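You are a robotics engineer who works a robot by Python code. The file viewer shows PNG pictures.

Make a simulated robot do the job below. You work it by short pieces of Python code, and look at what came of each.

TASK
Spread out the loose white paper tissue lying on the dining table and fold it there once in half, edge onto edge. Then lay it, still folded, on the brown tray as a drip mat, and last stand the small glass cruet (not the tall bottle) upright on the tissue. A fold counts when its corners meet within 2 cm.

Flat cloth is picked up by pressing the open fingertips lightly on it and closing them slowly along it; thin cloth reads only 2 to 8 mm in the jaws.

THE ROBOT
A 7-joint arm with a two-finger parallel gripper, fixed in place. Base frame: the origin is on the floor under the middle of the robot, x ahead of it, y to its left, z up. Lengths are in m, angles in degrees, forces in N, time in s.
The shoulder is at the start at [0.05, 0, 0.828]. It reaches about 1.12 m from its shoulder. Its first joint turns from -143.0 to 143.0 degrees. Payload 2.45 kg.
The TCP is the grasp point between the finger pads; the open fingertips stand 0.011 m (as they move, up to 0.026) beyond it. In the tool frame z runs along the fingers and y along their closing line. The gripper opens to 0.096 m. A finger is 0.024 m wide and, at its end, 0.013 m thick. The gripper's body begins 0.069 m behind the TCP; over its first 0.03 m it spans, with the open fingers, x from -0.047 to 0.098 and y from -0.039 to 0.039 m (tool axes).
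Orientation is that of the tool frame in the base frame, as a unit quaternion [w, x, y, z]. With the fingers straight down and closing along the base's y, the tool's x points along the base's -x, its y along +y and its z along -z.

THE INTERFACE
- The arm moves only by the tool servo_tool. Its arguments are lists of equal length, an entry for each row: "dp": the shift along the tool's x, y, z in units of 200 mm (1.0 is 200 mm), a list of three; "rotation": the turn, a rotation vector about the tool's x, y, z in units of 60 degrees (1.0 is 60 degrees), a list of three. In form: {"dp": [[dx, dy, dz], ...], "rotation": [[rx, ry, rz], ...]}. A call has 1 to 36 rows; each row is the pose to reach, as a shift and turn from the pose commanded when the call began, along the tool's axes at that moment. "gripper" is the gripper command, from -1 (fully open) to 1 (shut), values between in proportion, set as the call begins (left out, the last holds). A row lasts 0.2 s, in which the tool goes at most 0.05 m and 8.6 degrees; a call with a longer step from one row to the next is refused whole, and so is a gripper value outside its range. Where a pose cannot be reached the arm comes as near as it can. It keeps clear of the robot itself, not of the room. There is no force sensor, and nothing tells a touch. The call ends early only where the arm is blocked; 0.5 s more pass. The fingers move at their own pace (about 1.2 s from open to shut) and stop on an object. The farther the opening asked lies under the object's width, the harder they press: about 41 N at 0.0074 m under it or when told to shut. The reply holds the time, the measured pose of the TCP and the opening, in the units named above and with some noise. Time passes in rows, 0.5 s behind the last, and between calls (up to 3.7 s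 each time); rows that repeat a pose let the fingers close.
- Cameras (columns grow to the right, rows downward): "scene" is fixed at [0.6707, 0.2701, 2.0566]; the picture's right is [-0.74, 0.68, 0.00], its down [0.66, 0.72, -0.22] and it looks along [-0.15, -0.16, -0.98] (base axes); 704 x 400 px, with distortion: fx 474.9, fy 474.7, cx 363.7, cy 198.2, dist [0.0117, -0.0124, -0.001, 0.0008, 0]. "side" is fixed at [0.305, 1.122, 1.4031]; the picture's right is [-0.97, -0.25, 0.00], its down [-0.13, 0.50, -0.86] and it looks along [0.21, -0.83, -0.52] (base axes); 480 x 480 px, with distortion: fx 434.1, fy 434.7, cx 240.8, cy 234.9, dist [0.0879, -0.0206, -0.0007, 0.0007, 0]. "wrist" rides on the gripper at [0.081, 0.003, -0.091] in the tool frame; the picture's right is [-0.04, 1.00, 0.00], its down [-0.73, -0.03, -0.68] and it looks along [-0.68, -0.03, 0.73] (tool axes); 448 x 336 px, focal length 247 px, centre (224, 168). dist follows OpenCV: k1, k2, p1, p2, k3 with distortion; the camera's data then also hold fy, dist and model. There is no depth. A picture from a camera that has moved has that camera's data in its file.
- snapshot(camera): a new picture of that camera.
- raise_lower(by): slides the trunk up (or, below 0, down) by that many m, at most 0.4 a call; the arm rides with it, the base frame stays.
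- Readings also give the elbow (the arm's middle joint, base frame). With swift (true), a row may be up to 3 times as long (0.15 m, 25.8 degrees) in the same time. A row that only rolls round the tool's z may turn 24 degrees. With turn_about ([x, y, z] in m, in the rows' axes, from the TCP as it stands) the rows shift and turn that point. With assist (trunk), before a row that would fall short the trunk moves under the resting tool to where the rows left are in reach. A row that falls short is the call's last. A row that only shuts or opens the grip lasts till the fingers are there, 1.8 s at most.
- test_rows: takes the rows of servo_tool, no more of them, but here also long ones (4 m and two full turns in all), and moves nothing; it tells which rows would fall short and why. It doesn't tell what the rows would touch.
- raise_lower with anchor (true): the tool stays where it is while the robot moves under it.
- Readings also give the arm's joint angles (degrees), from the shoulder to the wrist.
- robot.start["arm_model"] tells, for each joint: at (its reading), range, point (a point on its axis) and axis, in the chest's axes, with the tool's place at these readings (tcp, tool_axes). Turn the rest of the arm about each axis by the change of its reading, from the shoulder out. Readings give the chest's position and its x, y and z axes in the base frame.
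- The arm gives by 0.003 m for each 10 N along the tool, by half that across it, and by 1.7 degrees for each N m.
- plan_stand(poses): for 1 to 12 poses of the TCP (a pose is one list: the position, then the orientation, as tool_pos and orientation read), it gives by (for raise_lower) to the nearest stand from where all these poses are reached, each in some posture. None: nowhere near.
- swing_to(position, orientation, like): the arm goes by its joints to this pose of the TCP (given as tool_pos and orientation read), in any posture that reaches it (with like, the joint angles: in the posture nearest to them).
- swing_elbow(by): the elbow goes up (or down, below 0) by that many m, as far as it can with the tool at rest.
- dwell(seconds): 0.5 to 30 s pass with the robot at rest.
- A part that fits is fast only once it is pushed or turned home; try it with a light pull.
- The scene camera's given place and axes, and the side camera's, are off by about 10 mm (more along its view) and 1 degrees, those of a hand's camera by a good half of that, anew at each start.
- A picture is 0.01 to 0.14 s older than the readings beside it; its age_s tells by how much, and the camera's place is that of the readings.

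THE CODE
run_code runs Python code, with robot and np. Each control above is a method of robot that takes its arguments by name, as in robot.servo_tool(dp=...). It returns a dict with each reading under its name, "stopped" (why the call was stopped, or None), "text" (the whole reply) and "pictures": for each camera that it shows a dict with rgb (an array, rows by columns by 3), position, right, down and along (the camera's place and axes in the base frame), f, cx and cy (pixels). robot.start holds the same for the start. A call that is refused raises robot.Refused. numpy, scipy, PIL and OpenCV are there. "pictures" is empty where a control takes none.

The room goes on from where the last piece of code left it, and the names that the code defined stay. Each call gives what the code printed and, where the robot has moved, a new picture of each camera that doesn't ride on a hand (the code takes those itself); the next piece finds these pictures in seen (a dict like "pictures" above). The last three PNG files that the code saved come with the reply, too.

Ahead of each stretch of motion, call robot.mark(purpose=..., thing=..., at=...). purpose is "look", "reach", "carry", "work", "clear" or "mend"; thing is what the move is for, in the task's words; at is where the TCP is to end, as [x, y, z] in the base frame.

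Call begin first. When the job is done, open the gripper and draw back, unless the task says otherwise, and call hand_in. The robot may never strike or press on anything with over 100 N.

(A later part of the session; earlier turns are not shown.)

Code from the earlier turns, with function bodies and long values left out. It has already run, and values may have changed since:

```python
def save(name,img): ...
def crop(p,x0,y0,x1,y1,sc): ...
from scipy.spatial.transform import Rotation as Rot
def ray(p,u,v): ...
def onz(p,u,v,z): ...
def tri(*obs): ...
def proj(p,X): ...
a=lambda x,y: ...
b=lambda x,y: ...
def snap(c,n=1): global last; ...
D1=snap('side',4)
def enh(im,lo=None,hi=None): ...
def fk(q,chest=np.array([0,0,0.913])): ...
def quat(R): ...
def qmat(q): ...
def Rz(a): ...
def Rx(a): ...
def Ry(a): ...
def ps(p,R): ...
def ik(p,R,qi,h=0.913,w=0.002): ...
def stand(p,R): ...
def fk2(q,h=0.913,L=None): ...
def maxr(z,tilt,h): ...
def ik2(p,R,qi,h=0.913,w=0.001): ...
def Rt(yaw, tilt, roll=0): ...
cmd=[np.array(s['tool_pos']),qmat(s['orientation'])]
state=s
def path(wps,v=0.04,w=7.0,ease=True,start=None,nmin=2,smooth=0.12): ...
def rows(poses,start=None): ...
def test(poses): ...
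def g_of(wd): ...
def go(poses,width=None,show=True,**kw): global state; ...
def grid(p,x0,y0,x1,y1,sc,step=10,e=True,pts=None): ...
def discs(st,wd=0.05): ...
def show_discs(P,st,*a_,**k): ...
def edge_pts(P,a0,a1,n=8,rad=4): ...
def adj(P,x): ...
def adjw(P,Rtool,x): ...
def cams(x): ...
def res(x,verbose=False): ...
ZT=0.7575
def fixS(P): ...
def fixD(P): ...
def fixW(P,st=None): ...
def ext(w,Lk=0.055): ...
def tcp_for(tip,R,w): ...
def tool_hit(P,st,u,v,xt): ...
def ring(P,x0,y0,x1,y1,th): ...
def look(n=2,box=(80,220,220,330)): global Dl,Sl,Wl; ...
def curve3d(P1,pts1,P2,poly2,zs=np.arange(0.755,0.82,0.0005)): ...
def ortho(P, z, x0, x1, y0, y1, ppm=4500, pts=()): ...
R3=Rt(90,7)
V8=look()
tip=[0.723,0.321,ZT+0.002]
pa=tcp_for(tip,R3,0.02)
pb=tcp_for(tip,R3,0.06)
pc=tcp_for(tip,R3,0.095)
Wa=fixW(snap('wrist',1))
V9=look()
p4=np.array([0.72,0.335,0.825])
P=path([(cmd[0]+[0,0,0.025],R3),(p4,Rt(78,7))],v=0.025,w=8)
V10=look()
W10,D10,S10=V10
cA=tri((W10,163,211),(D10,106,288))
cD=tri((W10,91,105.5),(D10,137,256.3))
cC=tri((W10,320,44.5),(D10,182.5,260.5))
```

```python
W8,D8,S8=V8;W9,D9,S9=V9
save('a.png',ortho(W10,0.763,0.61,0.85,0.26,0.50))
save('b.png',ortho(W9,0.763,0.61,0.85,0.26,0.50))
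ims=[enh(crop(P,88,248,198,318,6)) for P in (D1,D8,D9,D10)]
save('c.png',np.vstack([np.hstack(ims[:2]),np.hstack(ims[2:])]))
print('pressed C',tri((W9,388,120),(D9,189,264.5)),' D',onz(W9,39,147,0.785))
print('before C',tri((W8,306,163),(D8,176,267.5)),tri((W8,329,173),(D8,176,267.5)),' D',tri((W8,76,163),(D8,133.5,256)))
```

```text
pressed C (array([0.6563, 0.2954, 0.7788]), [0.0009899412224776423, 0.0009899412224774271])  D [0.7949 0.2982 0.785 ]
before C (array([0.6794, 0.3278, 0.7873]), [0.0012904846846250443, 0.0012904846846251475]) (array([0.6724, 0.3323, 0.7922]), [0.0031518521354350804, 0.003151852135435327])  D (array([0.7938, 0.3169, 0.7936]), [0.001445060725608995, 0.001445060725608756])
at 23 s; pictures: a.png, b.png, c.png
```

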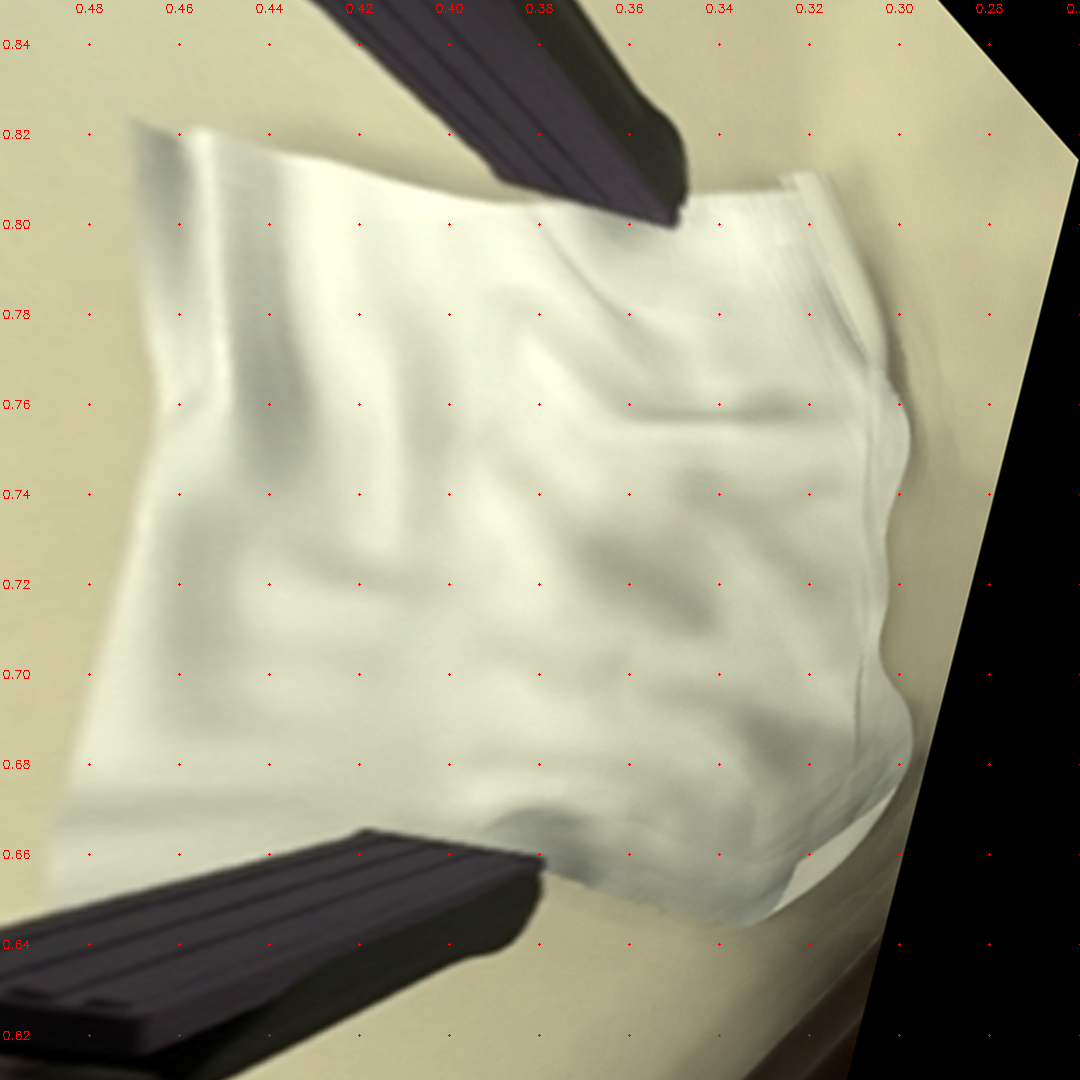

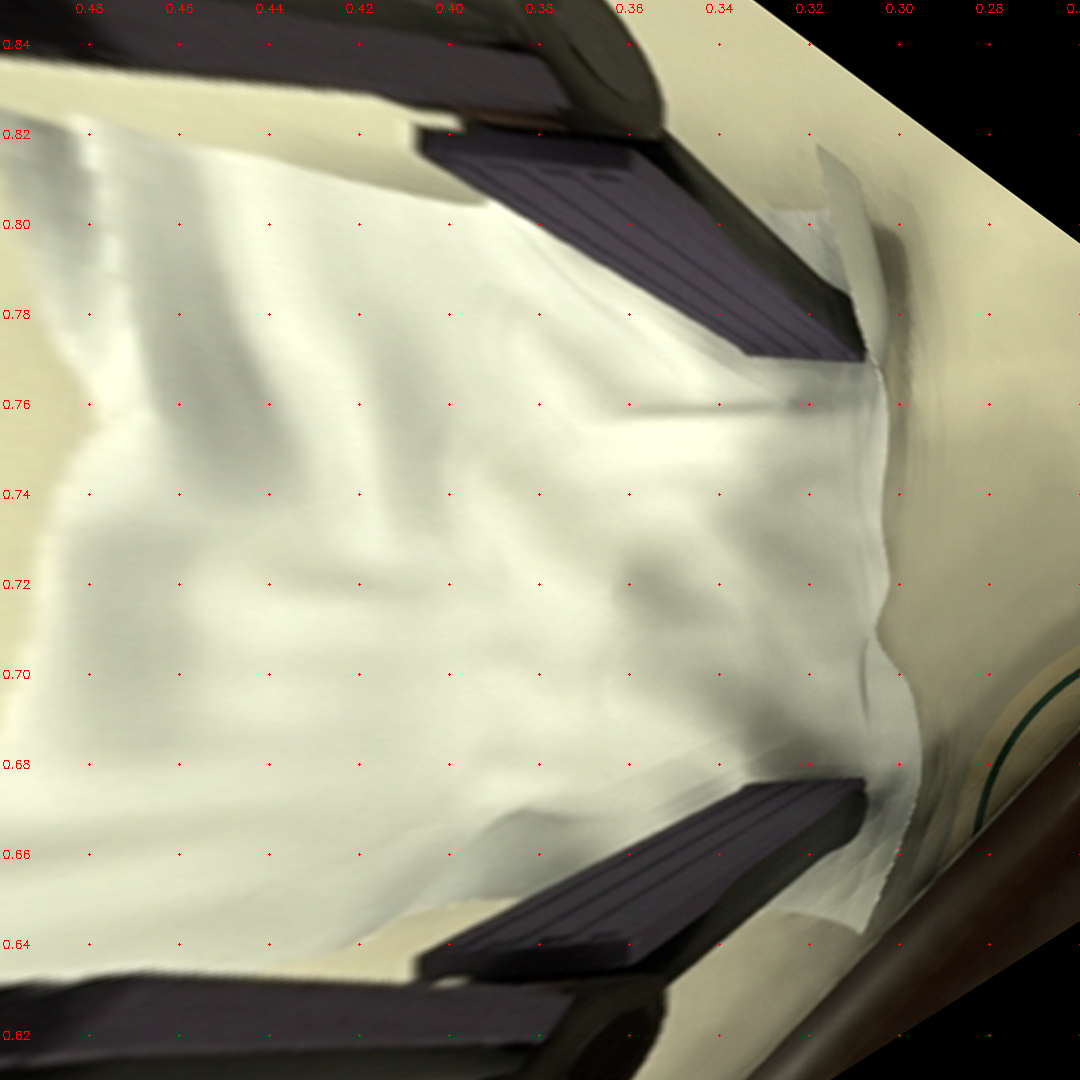

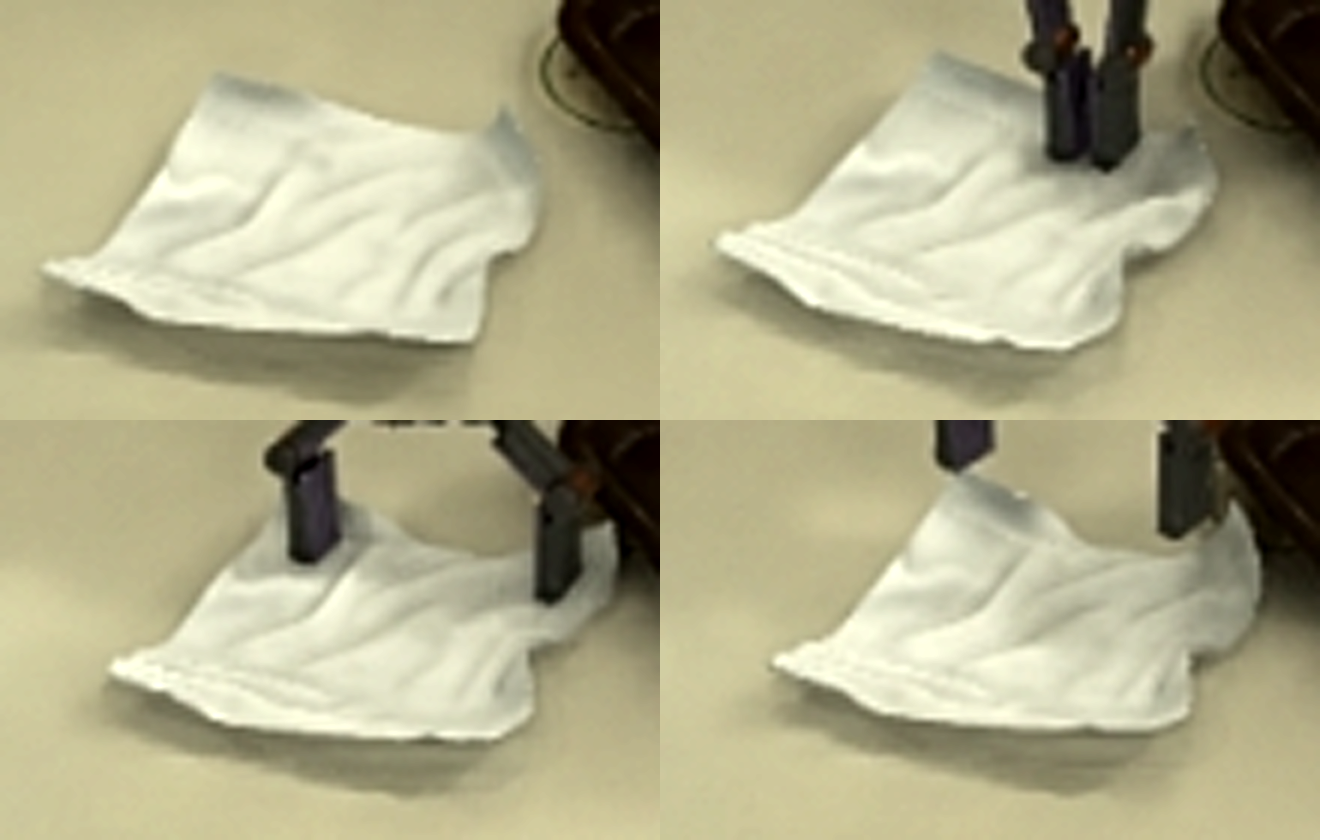

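```python
RG_=Rt(-3,19)
tipG=[0.726,0.443,ZT+0.005]
pG=tcp_for(tipG,RG_,0.055)
P=path([(pG+[-0.004,-0.012,0.04],Rt(6,18)),(pG+[0,0,0.014],RG_),(pG,RG_)],v=0.022,w=8.3)
print(len(P),test(P))
robot.mark(purpose='reach',thing='left edge of the white paper tissue',at=pG.tolist())
go(P,width=0.055)
V11=look();st11=state
```

```text
13 every row is in reach
t 25.9 pos [0.7186, 0.4449, 0.7886] err mm [0.1 1.5 0.2] deg [0.  0.2 0.1] w 0.0543 q [-33.0, 28.6, -3.5, -0.5, -12.3, 27.5, 43.3] chest 0.9177 stopped None
at 26 s; pictures: scene, side, a.png, b.png
```

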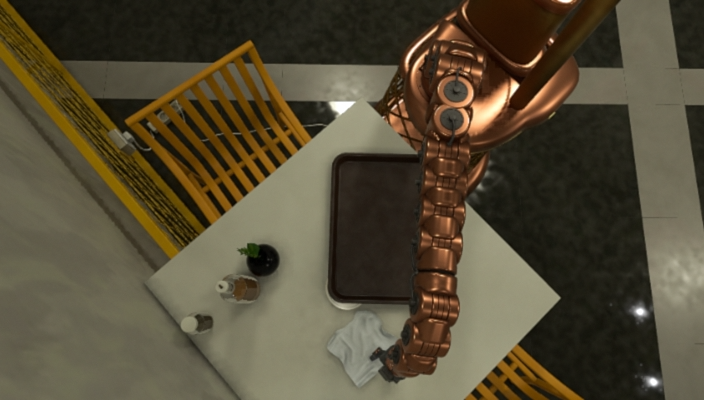

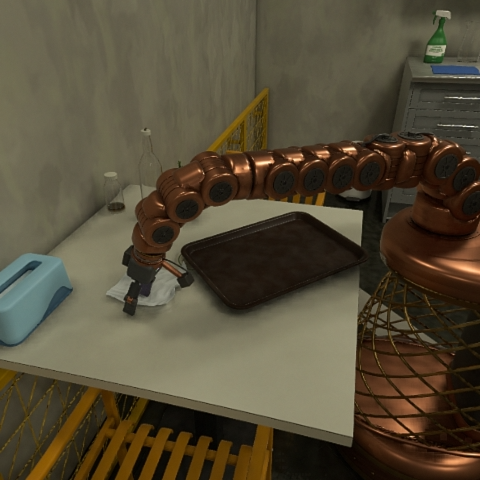

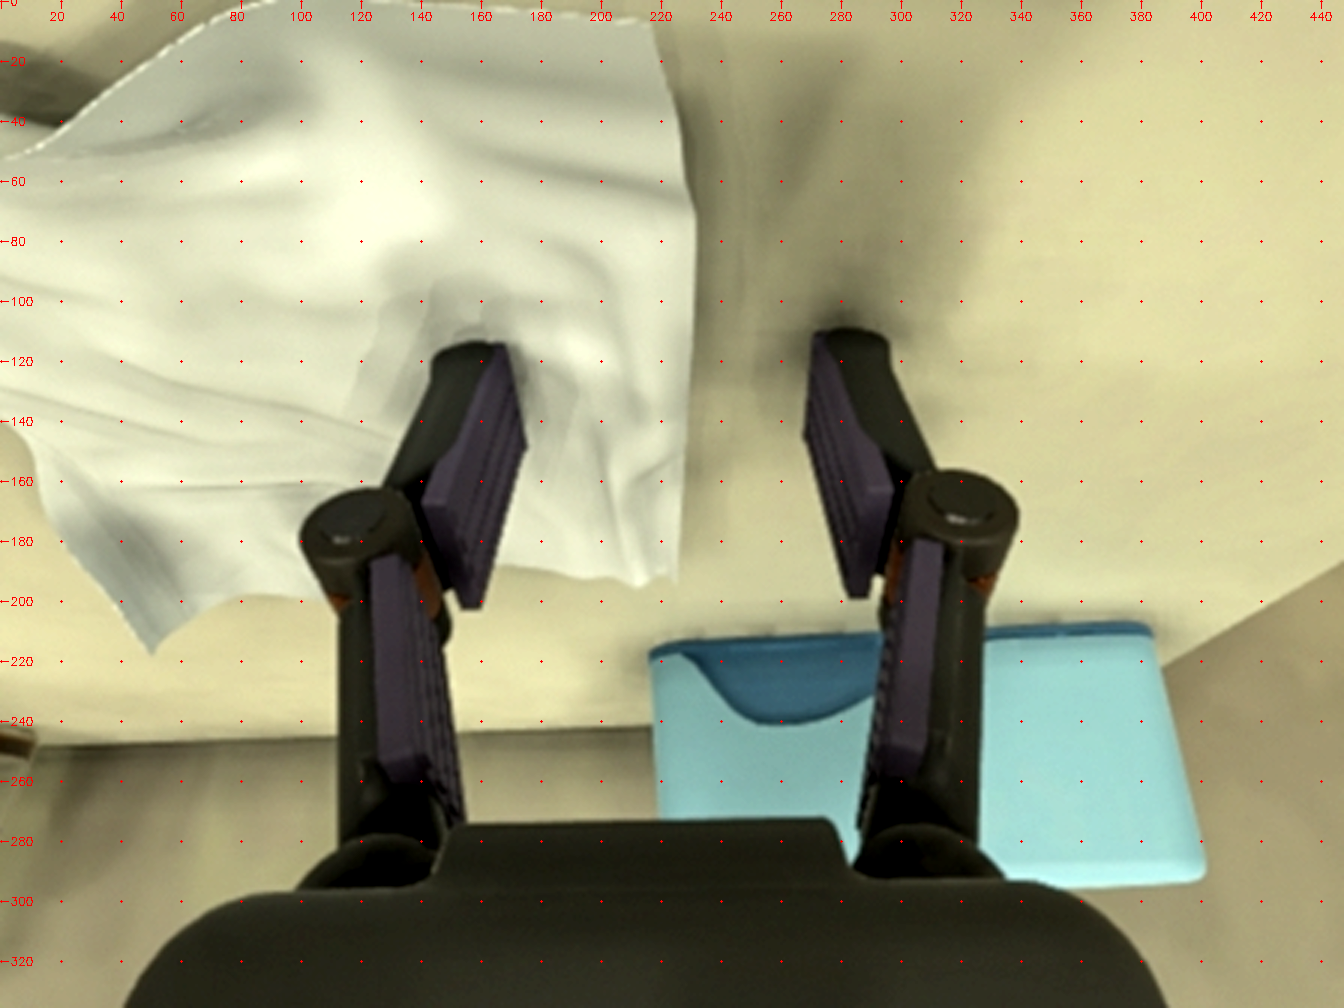

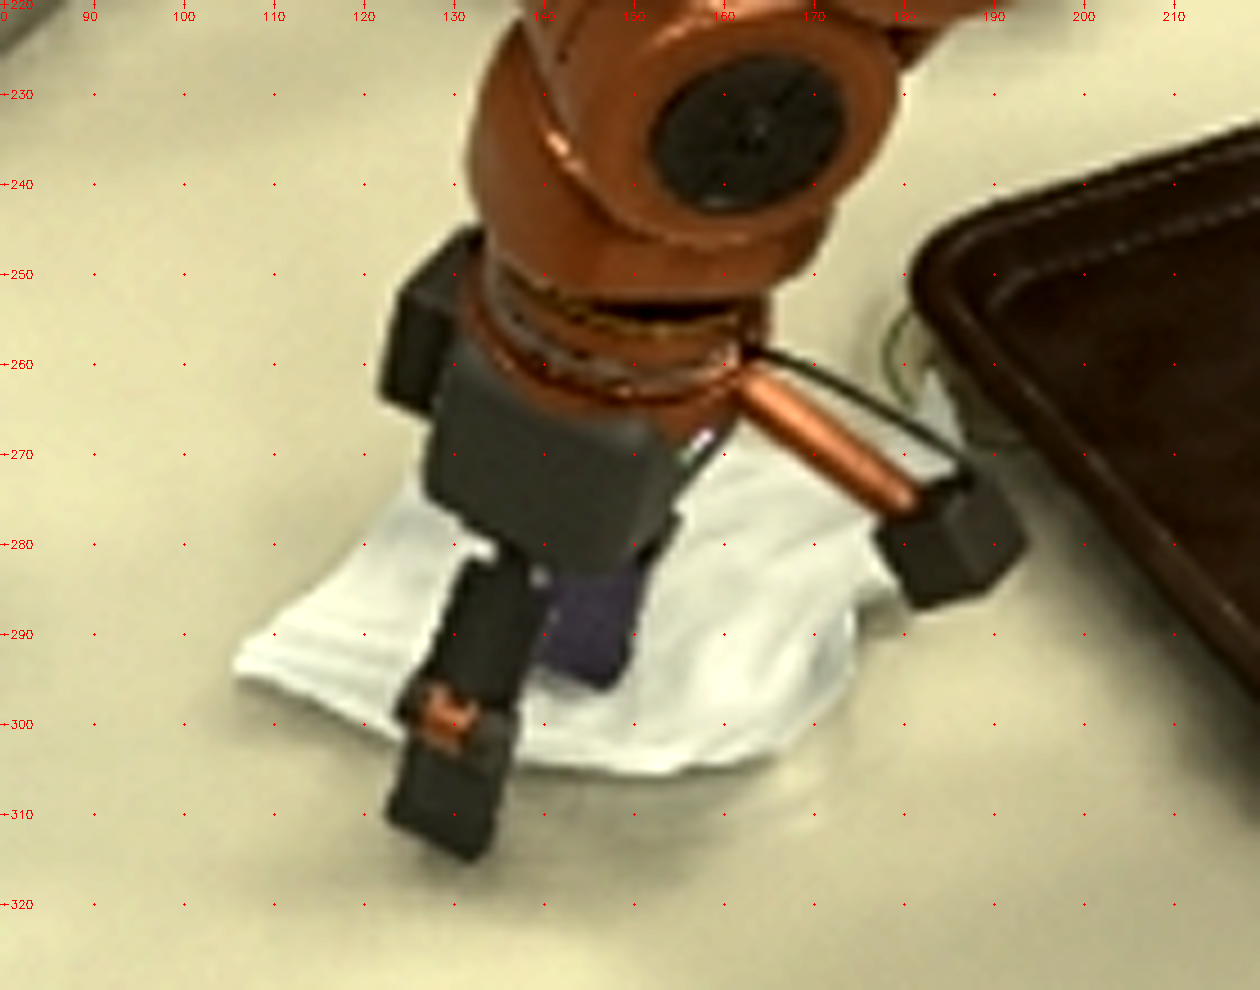

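```python
tipG=[0.726,0.4245,ZT+0.0035]
pG2=tcp_for(tipG,RG_,0.055)
robot.mark(purpose='reach',thing='left edge of the white paper tissue',at=pG2.tolist())
go([(pG+[0,-0.001,0.007],RG_),(pG+[0,-0.010,0.009],RG_),(pG2+[0,0,0.005],RG_),(pG2,RG_)])
Wa=fixW(snap('wrist',1))
pG3=tcp_for([0.726,0.4265,ZT+0.004],RG_,0.03)
go([(pG3,RG_),(pG3,RG_)],width=0.032)
V12=look();st12=state
save('c.png',grid(Wa,0,0,448,336,2,step=20))
```

```text
t 27.7 pos [0.7195, 0.4263, 0.7869] err mm [1.  1.4 0. ] deg [0.  0.2 0.1] w 0.0543 q [-32.1, 26.6, -3.3, 3.0, -11.6, 24.8, 43.4] chest 0.9177 stopped None
t 28.5 pos [0.7176, 0.4277, 0.7898] err mm [-0.   0.8  0. ] deg [-0.1  0.2  0.1] w 0.0315 q [-32.2, 26.5, -3.4, 2.9, -11.6, 25.0, 43.6] chest 0.9177 stopped None
at 29 s; pictures: scene, side, a.png, b.png, c.png
```

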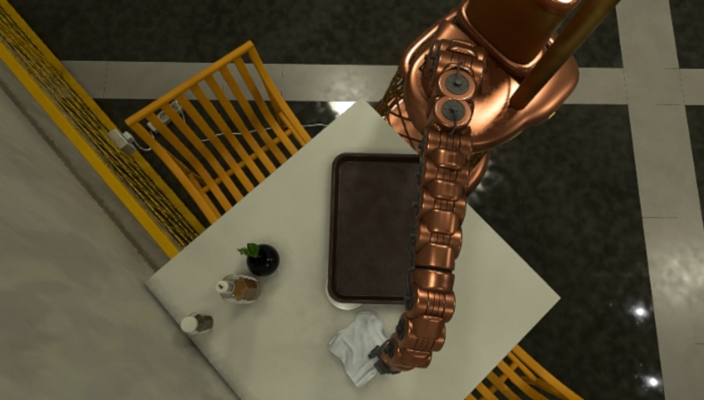

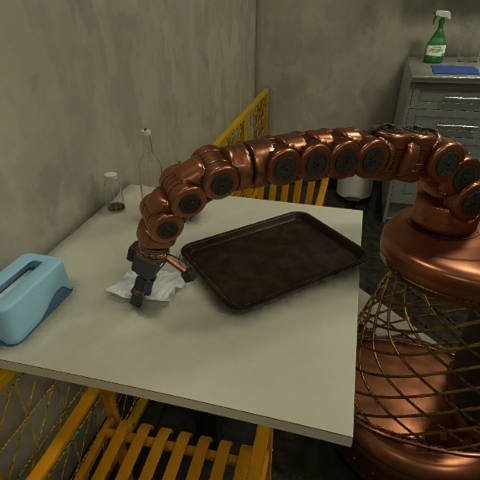

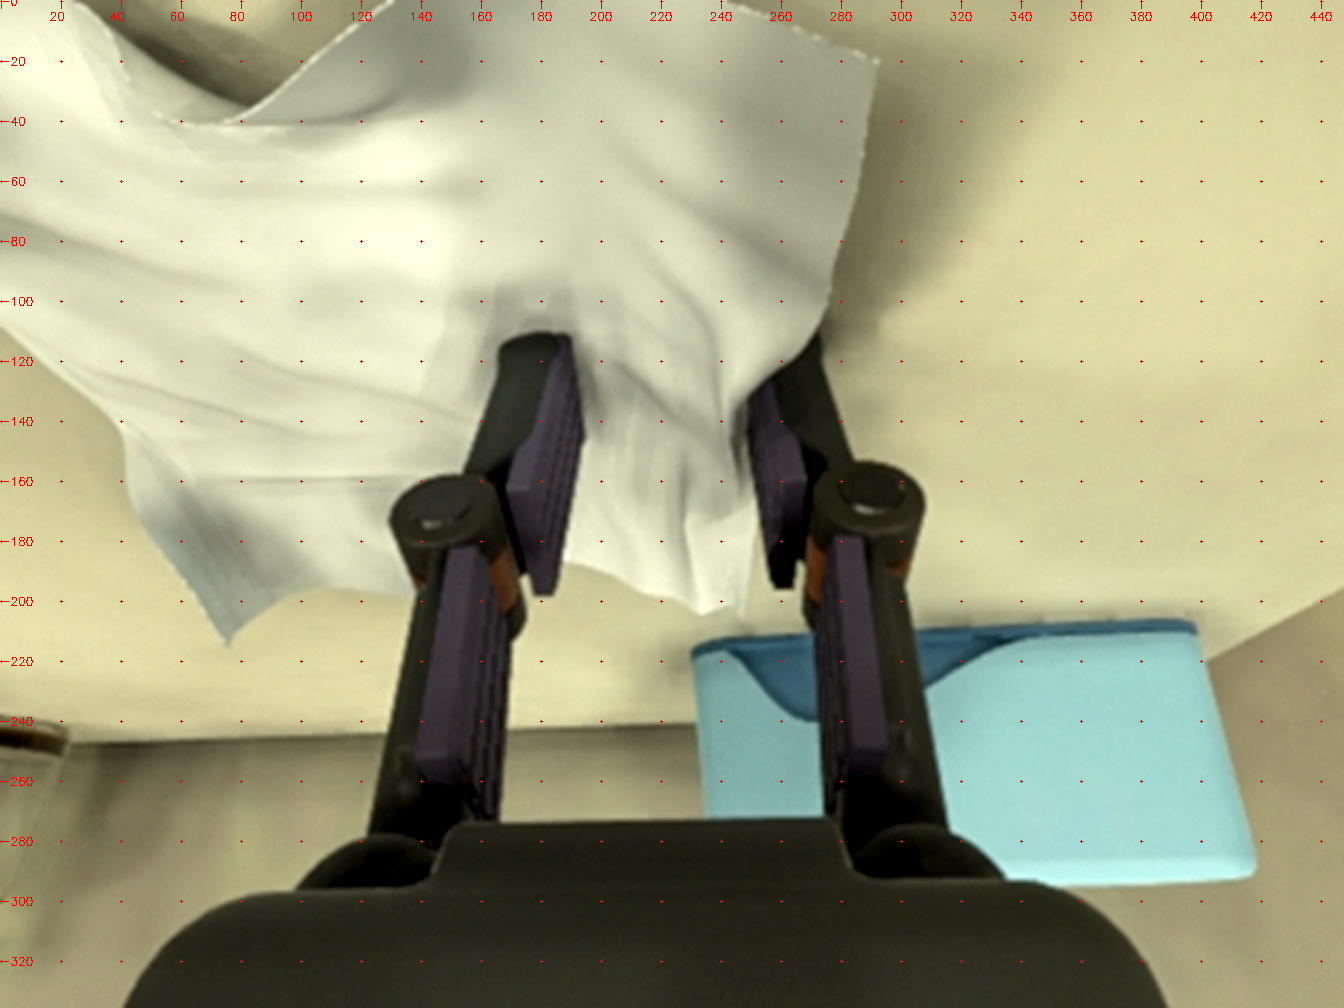

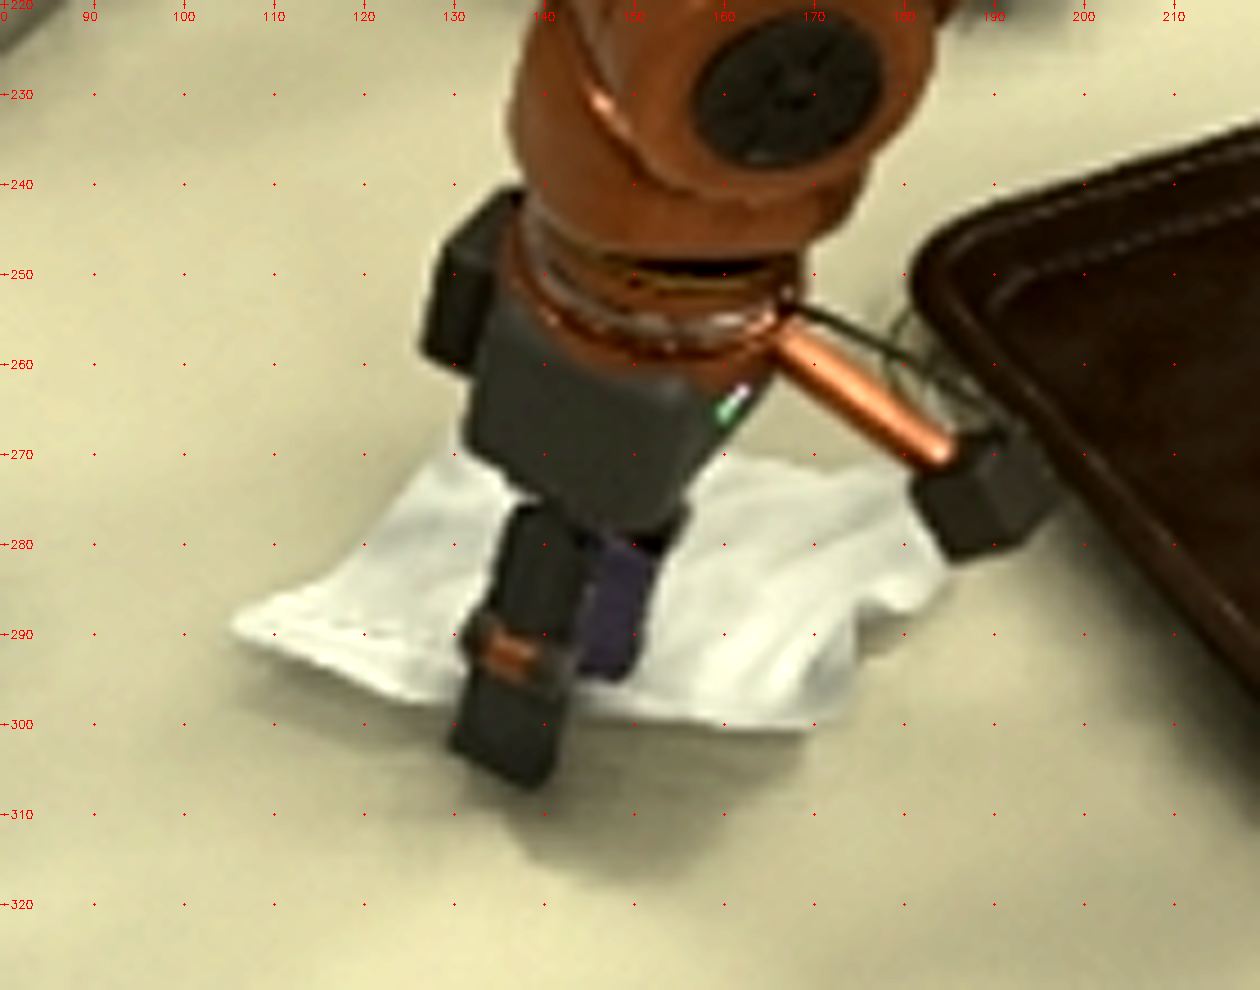

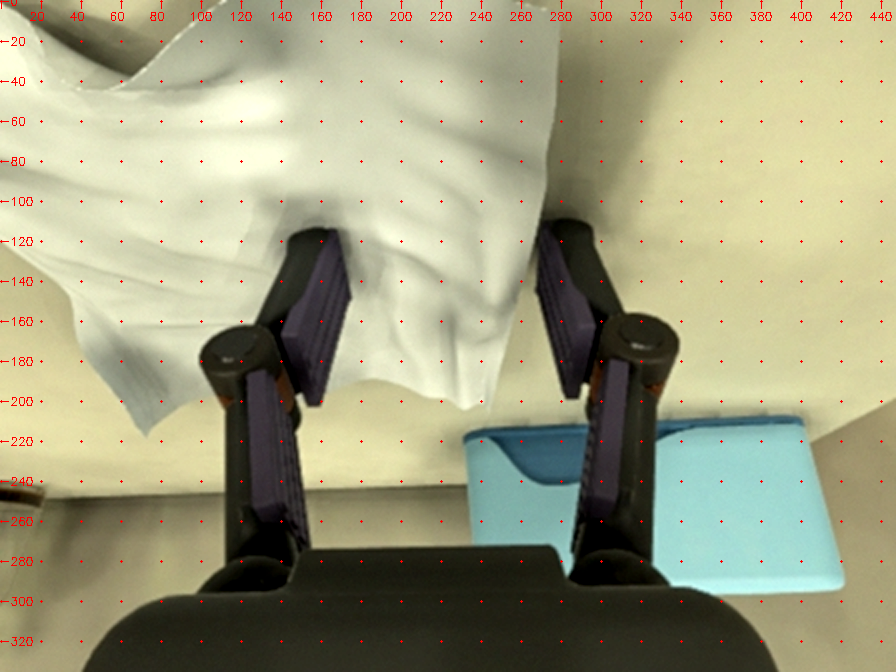

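```python
pG4=tcp_for([0.726,0.429,ZT+0.004],RG_,0.016)
go([(pG4,RG_)],width=0.015)
Wa=fixW(snap('wrist',1))
go([(pG4,RG_),(pG4,RG_)],width=0.0)
V13=look();st13=state
save('c.png',grid(Wa,0,0,448,336,2,step=20))
```

```text
t 29.6 pos [0.718, 0.4304, 0.7895] err mm [ 0.4  1.  -0.4] deg [ 0.1 -0.   0.1] w 0.0141 q [-32.3, 26.5, -3.4, 2.9, -11.7, 24.8, 43.8] chest 0.9177 stopped None
t 35.1 pos [0.7182, 0.4309, 0.7899] err mm [ 0.6  1.5 -0. ] deg [ 0.1 -0.   0.1] w 0.0016 q [-32.3, 26.6, -3.4, 2.8, -11.7, 25.0, 43.8] chest 0.9177 stopped None
at 35 s; pictures: scene, side, a.png, b.png, c.png
```

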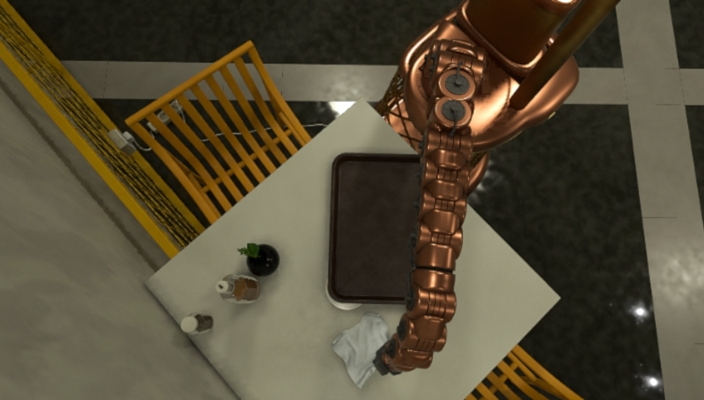

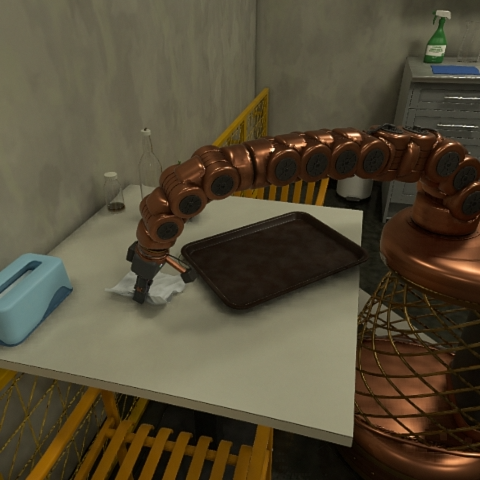

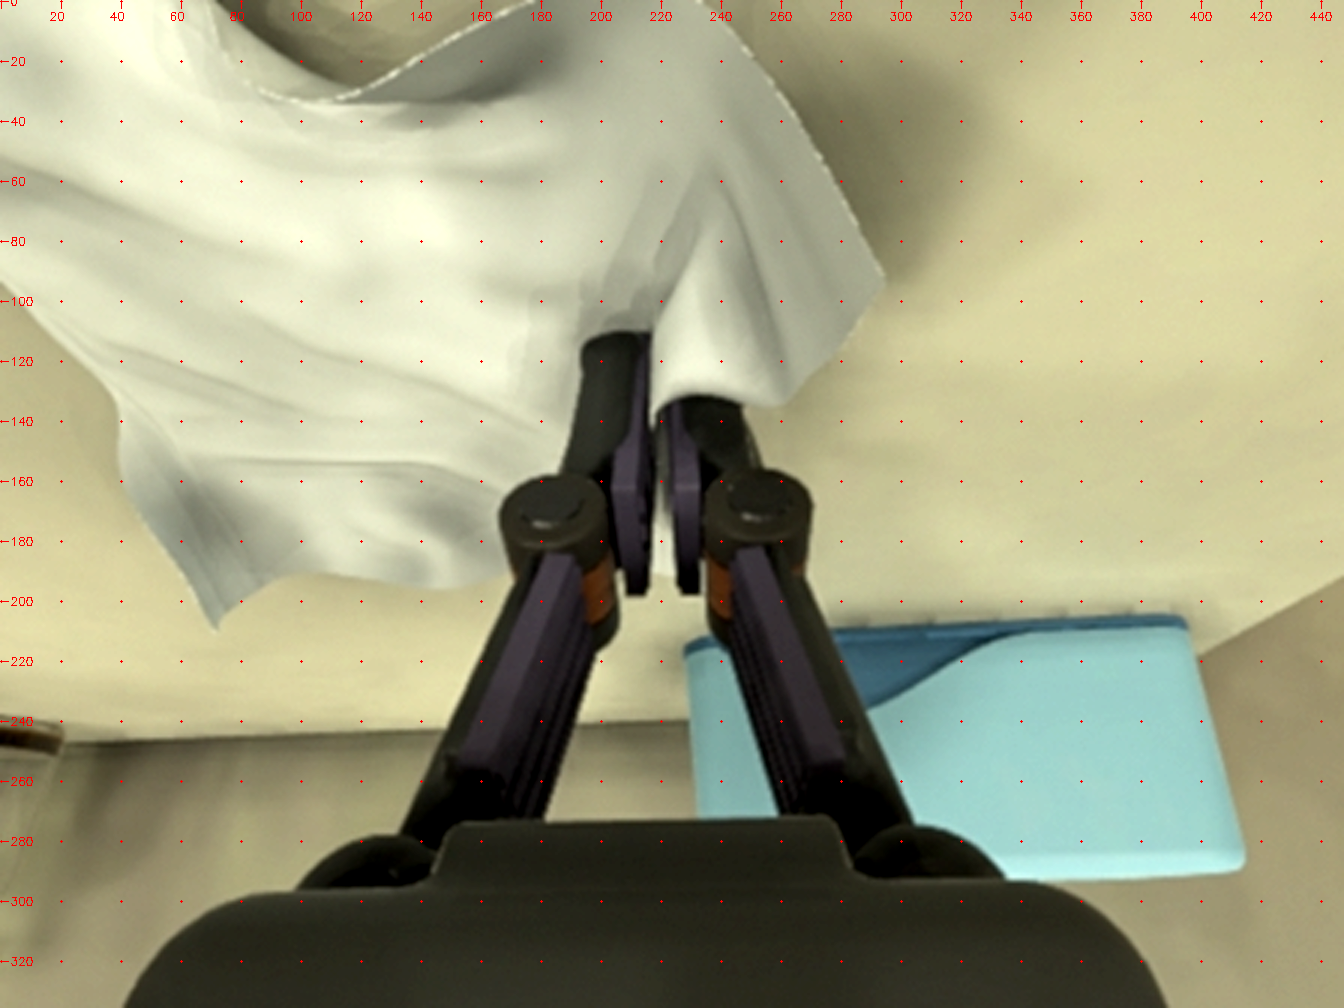

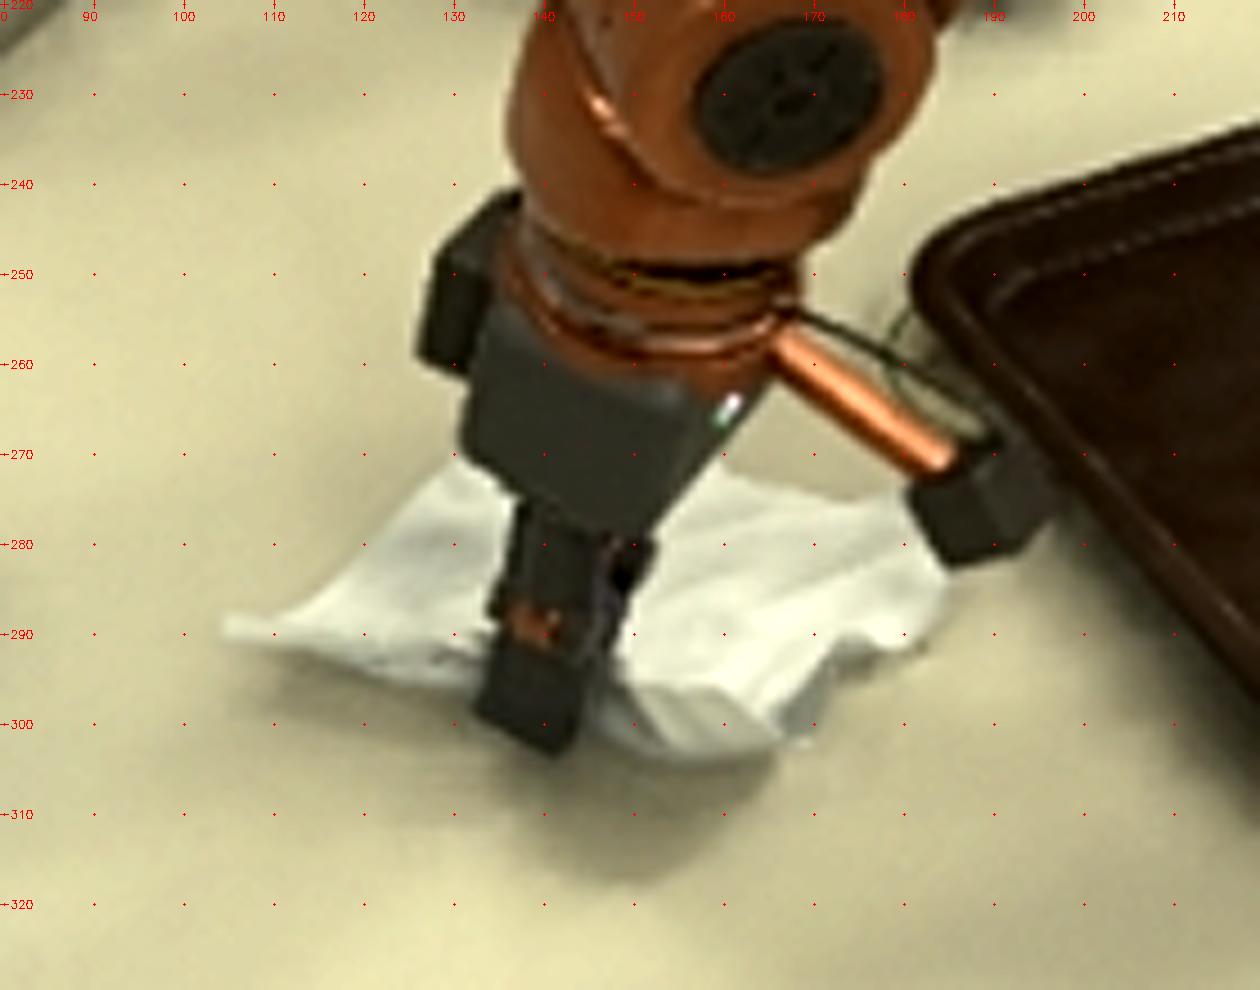

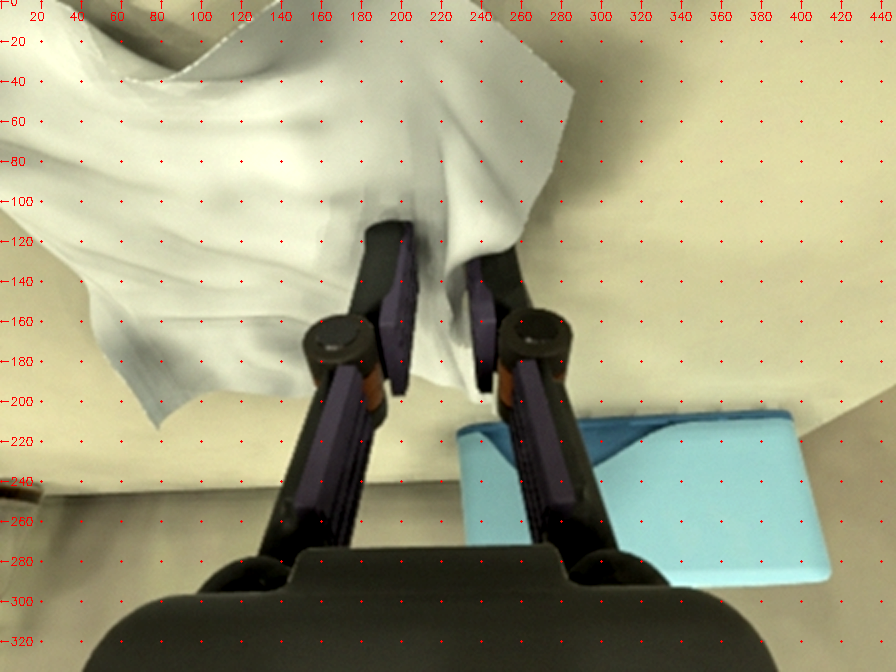

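```python
W13,D13,S13=V13
print('D',tri((W13,72,210),(S13,332,343)),onz(W13,72,210,0.791))
print('B',tri((W13,294,92),(D13,157,304)),tri((W13,294,92),(D13,159,296)),tri((W13,294,92),(D13,166,301)))
save('a.png',ortho(S13,0.765,0.61,0.85,0.26,0.50))
save('b.png',grid(S13,320,300,420,400,10))
```

```text
D (array([0.779 , 0.3137, 0.791 ]), [0.0001624767160738709, 0.00016247671607390261]) [0.7791 0.3138 0.791 ]
B (array([0.6709, 0.4609, 0.7885]), [0.005089004818422777, 0.005089004818422751]) (array([0.6632, 0.4562, 0.8031]), [0.0001792451390691597, 0.00017924513906910586]) (array([0.653 , 0.4571, 0.801 ]), [0.008759115417400626, 0.008759115417400851])
at 35 s; pictures: a.png, b.png
```

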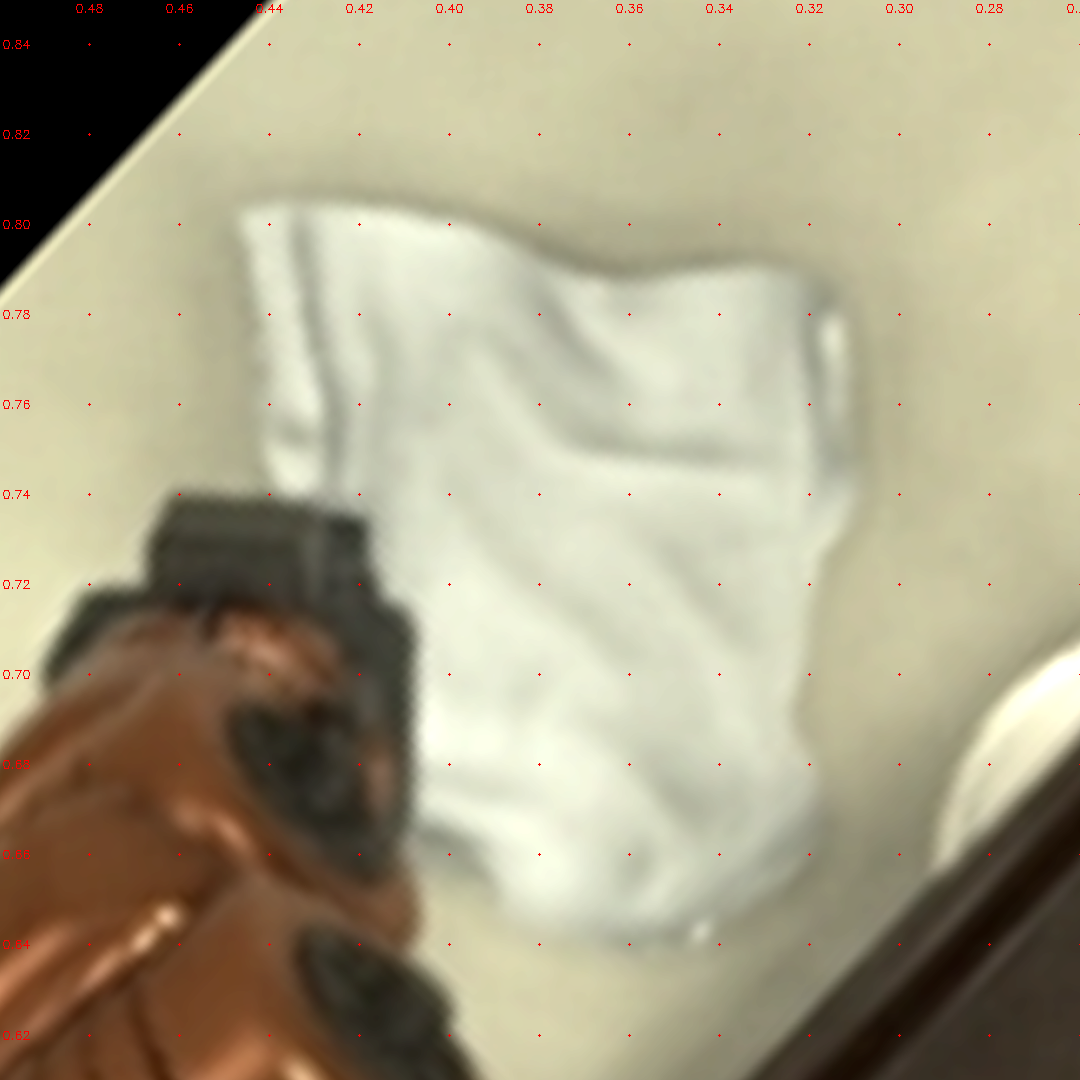

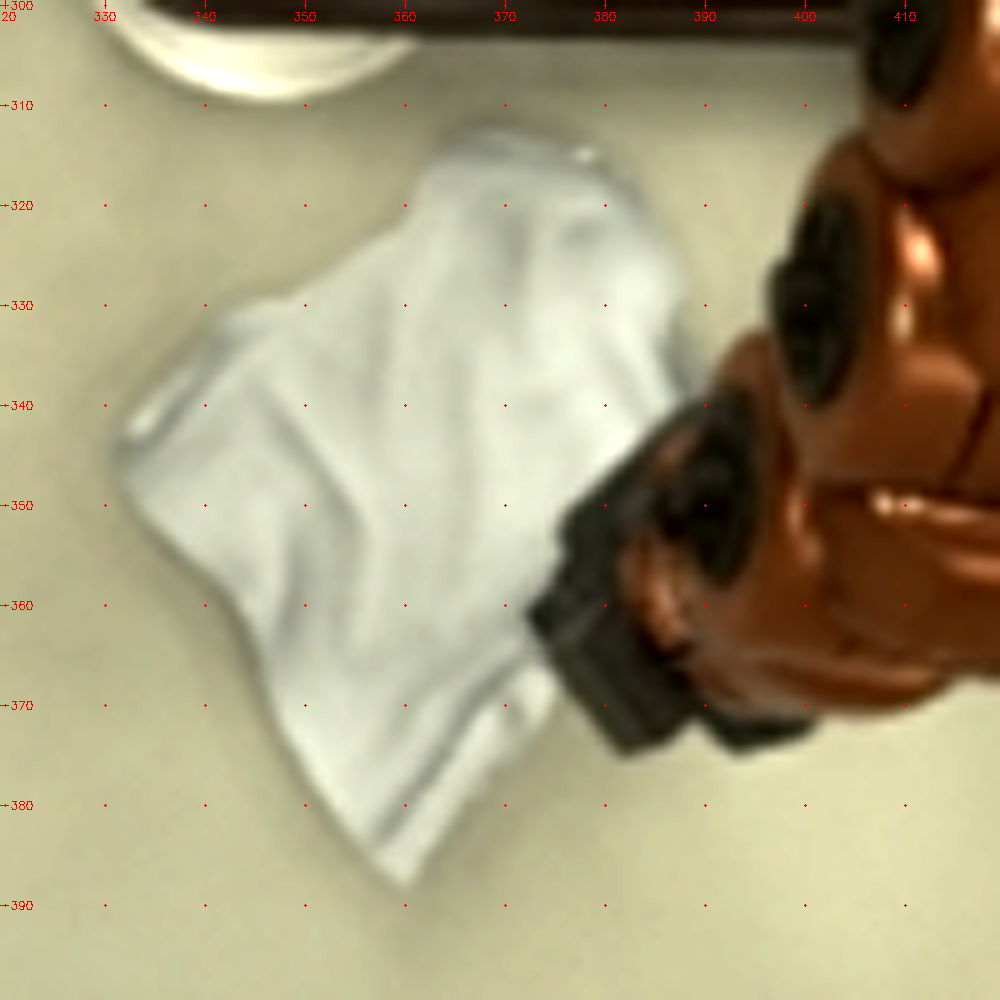

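```python
ax=Rz(-4)@np.array([1,0,0.]);nrm=Rz(-4)@np.array([0,1,0.])
def Rfold(phi): return Rot.from_rotvec(ax*np.radians(phi)).as_matrix()@RG_
def poseG(G,phi,w=0.0):
    R=Rfold(phi);return (np.array(G)-R[:,2]*0.0245,R)
G0=cmd[0]+RG_[:,2]*0.0245;print(G0)
wp=[poseG([0.7255,0.427,ZT+0.026],4),poseG([0.7245,0.412,ZT+0.047],14),poseG([0.7225,0.386,ZT+0.056],28),poseG([0.721,0.360,ZT+0.048],42)]
P=path(wp,v=0.014,w=6)
print(len(P),test(P+path([poseG([0.719,0.338,ZT+0.022],55)],start=P[-1])))
robot.mark(purpose='work',thing='fold the white paper tissue in half',at=poseG([0.719,0.338,ZT+0.022],55)[0].tolist())
go(P)
V14=look();st14=state
save('c.png',ortho(Sl,0.775,0.61,0.85,0.26,0.50))
```

```text
[0.7255 0.429  0.7668]
10 every row is in reach
t 37.5 pos [0.7124, 0.3471, 0.8216] err mm [ 0.4  2.1 -1. ] deg [ 0.   0.2 -0.1] w 0.0016 q [-46.2, 17.4, 25.1, 16.1, 22.9, 10.0, -10.6] chest 0.9177 stopped None
at 38 s; pictures: scene, side, a.png, b.png, c.png
```

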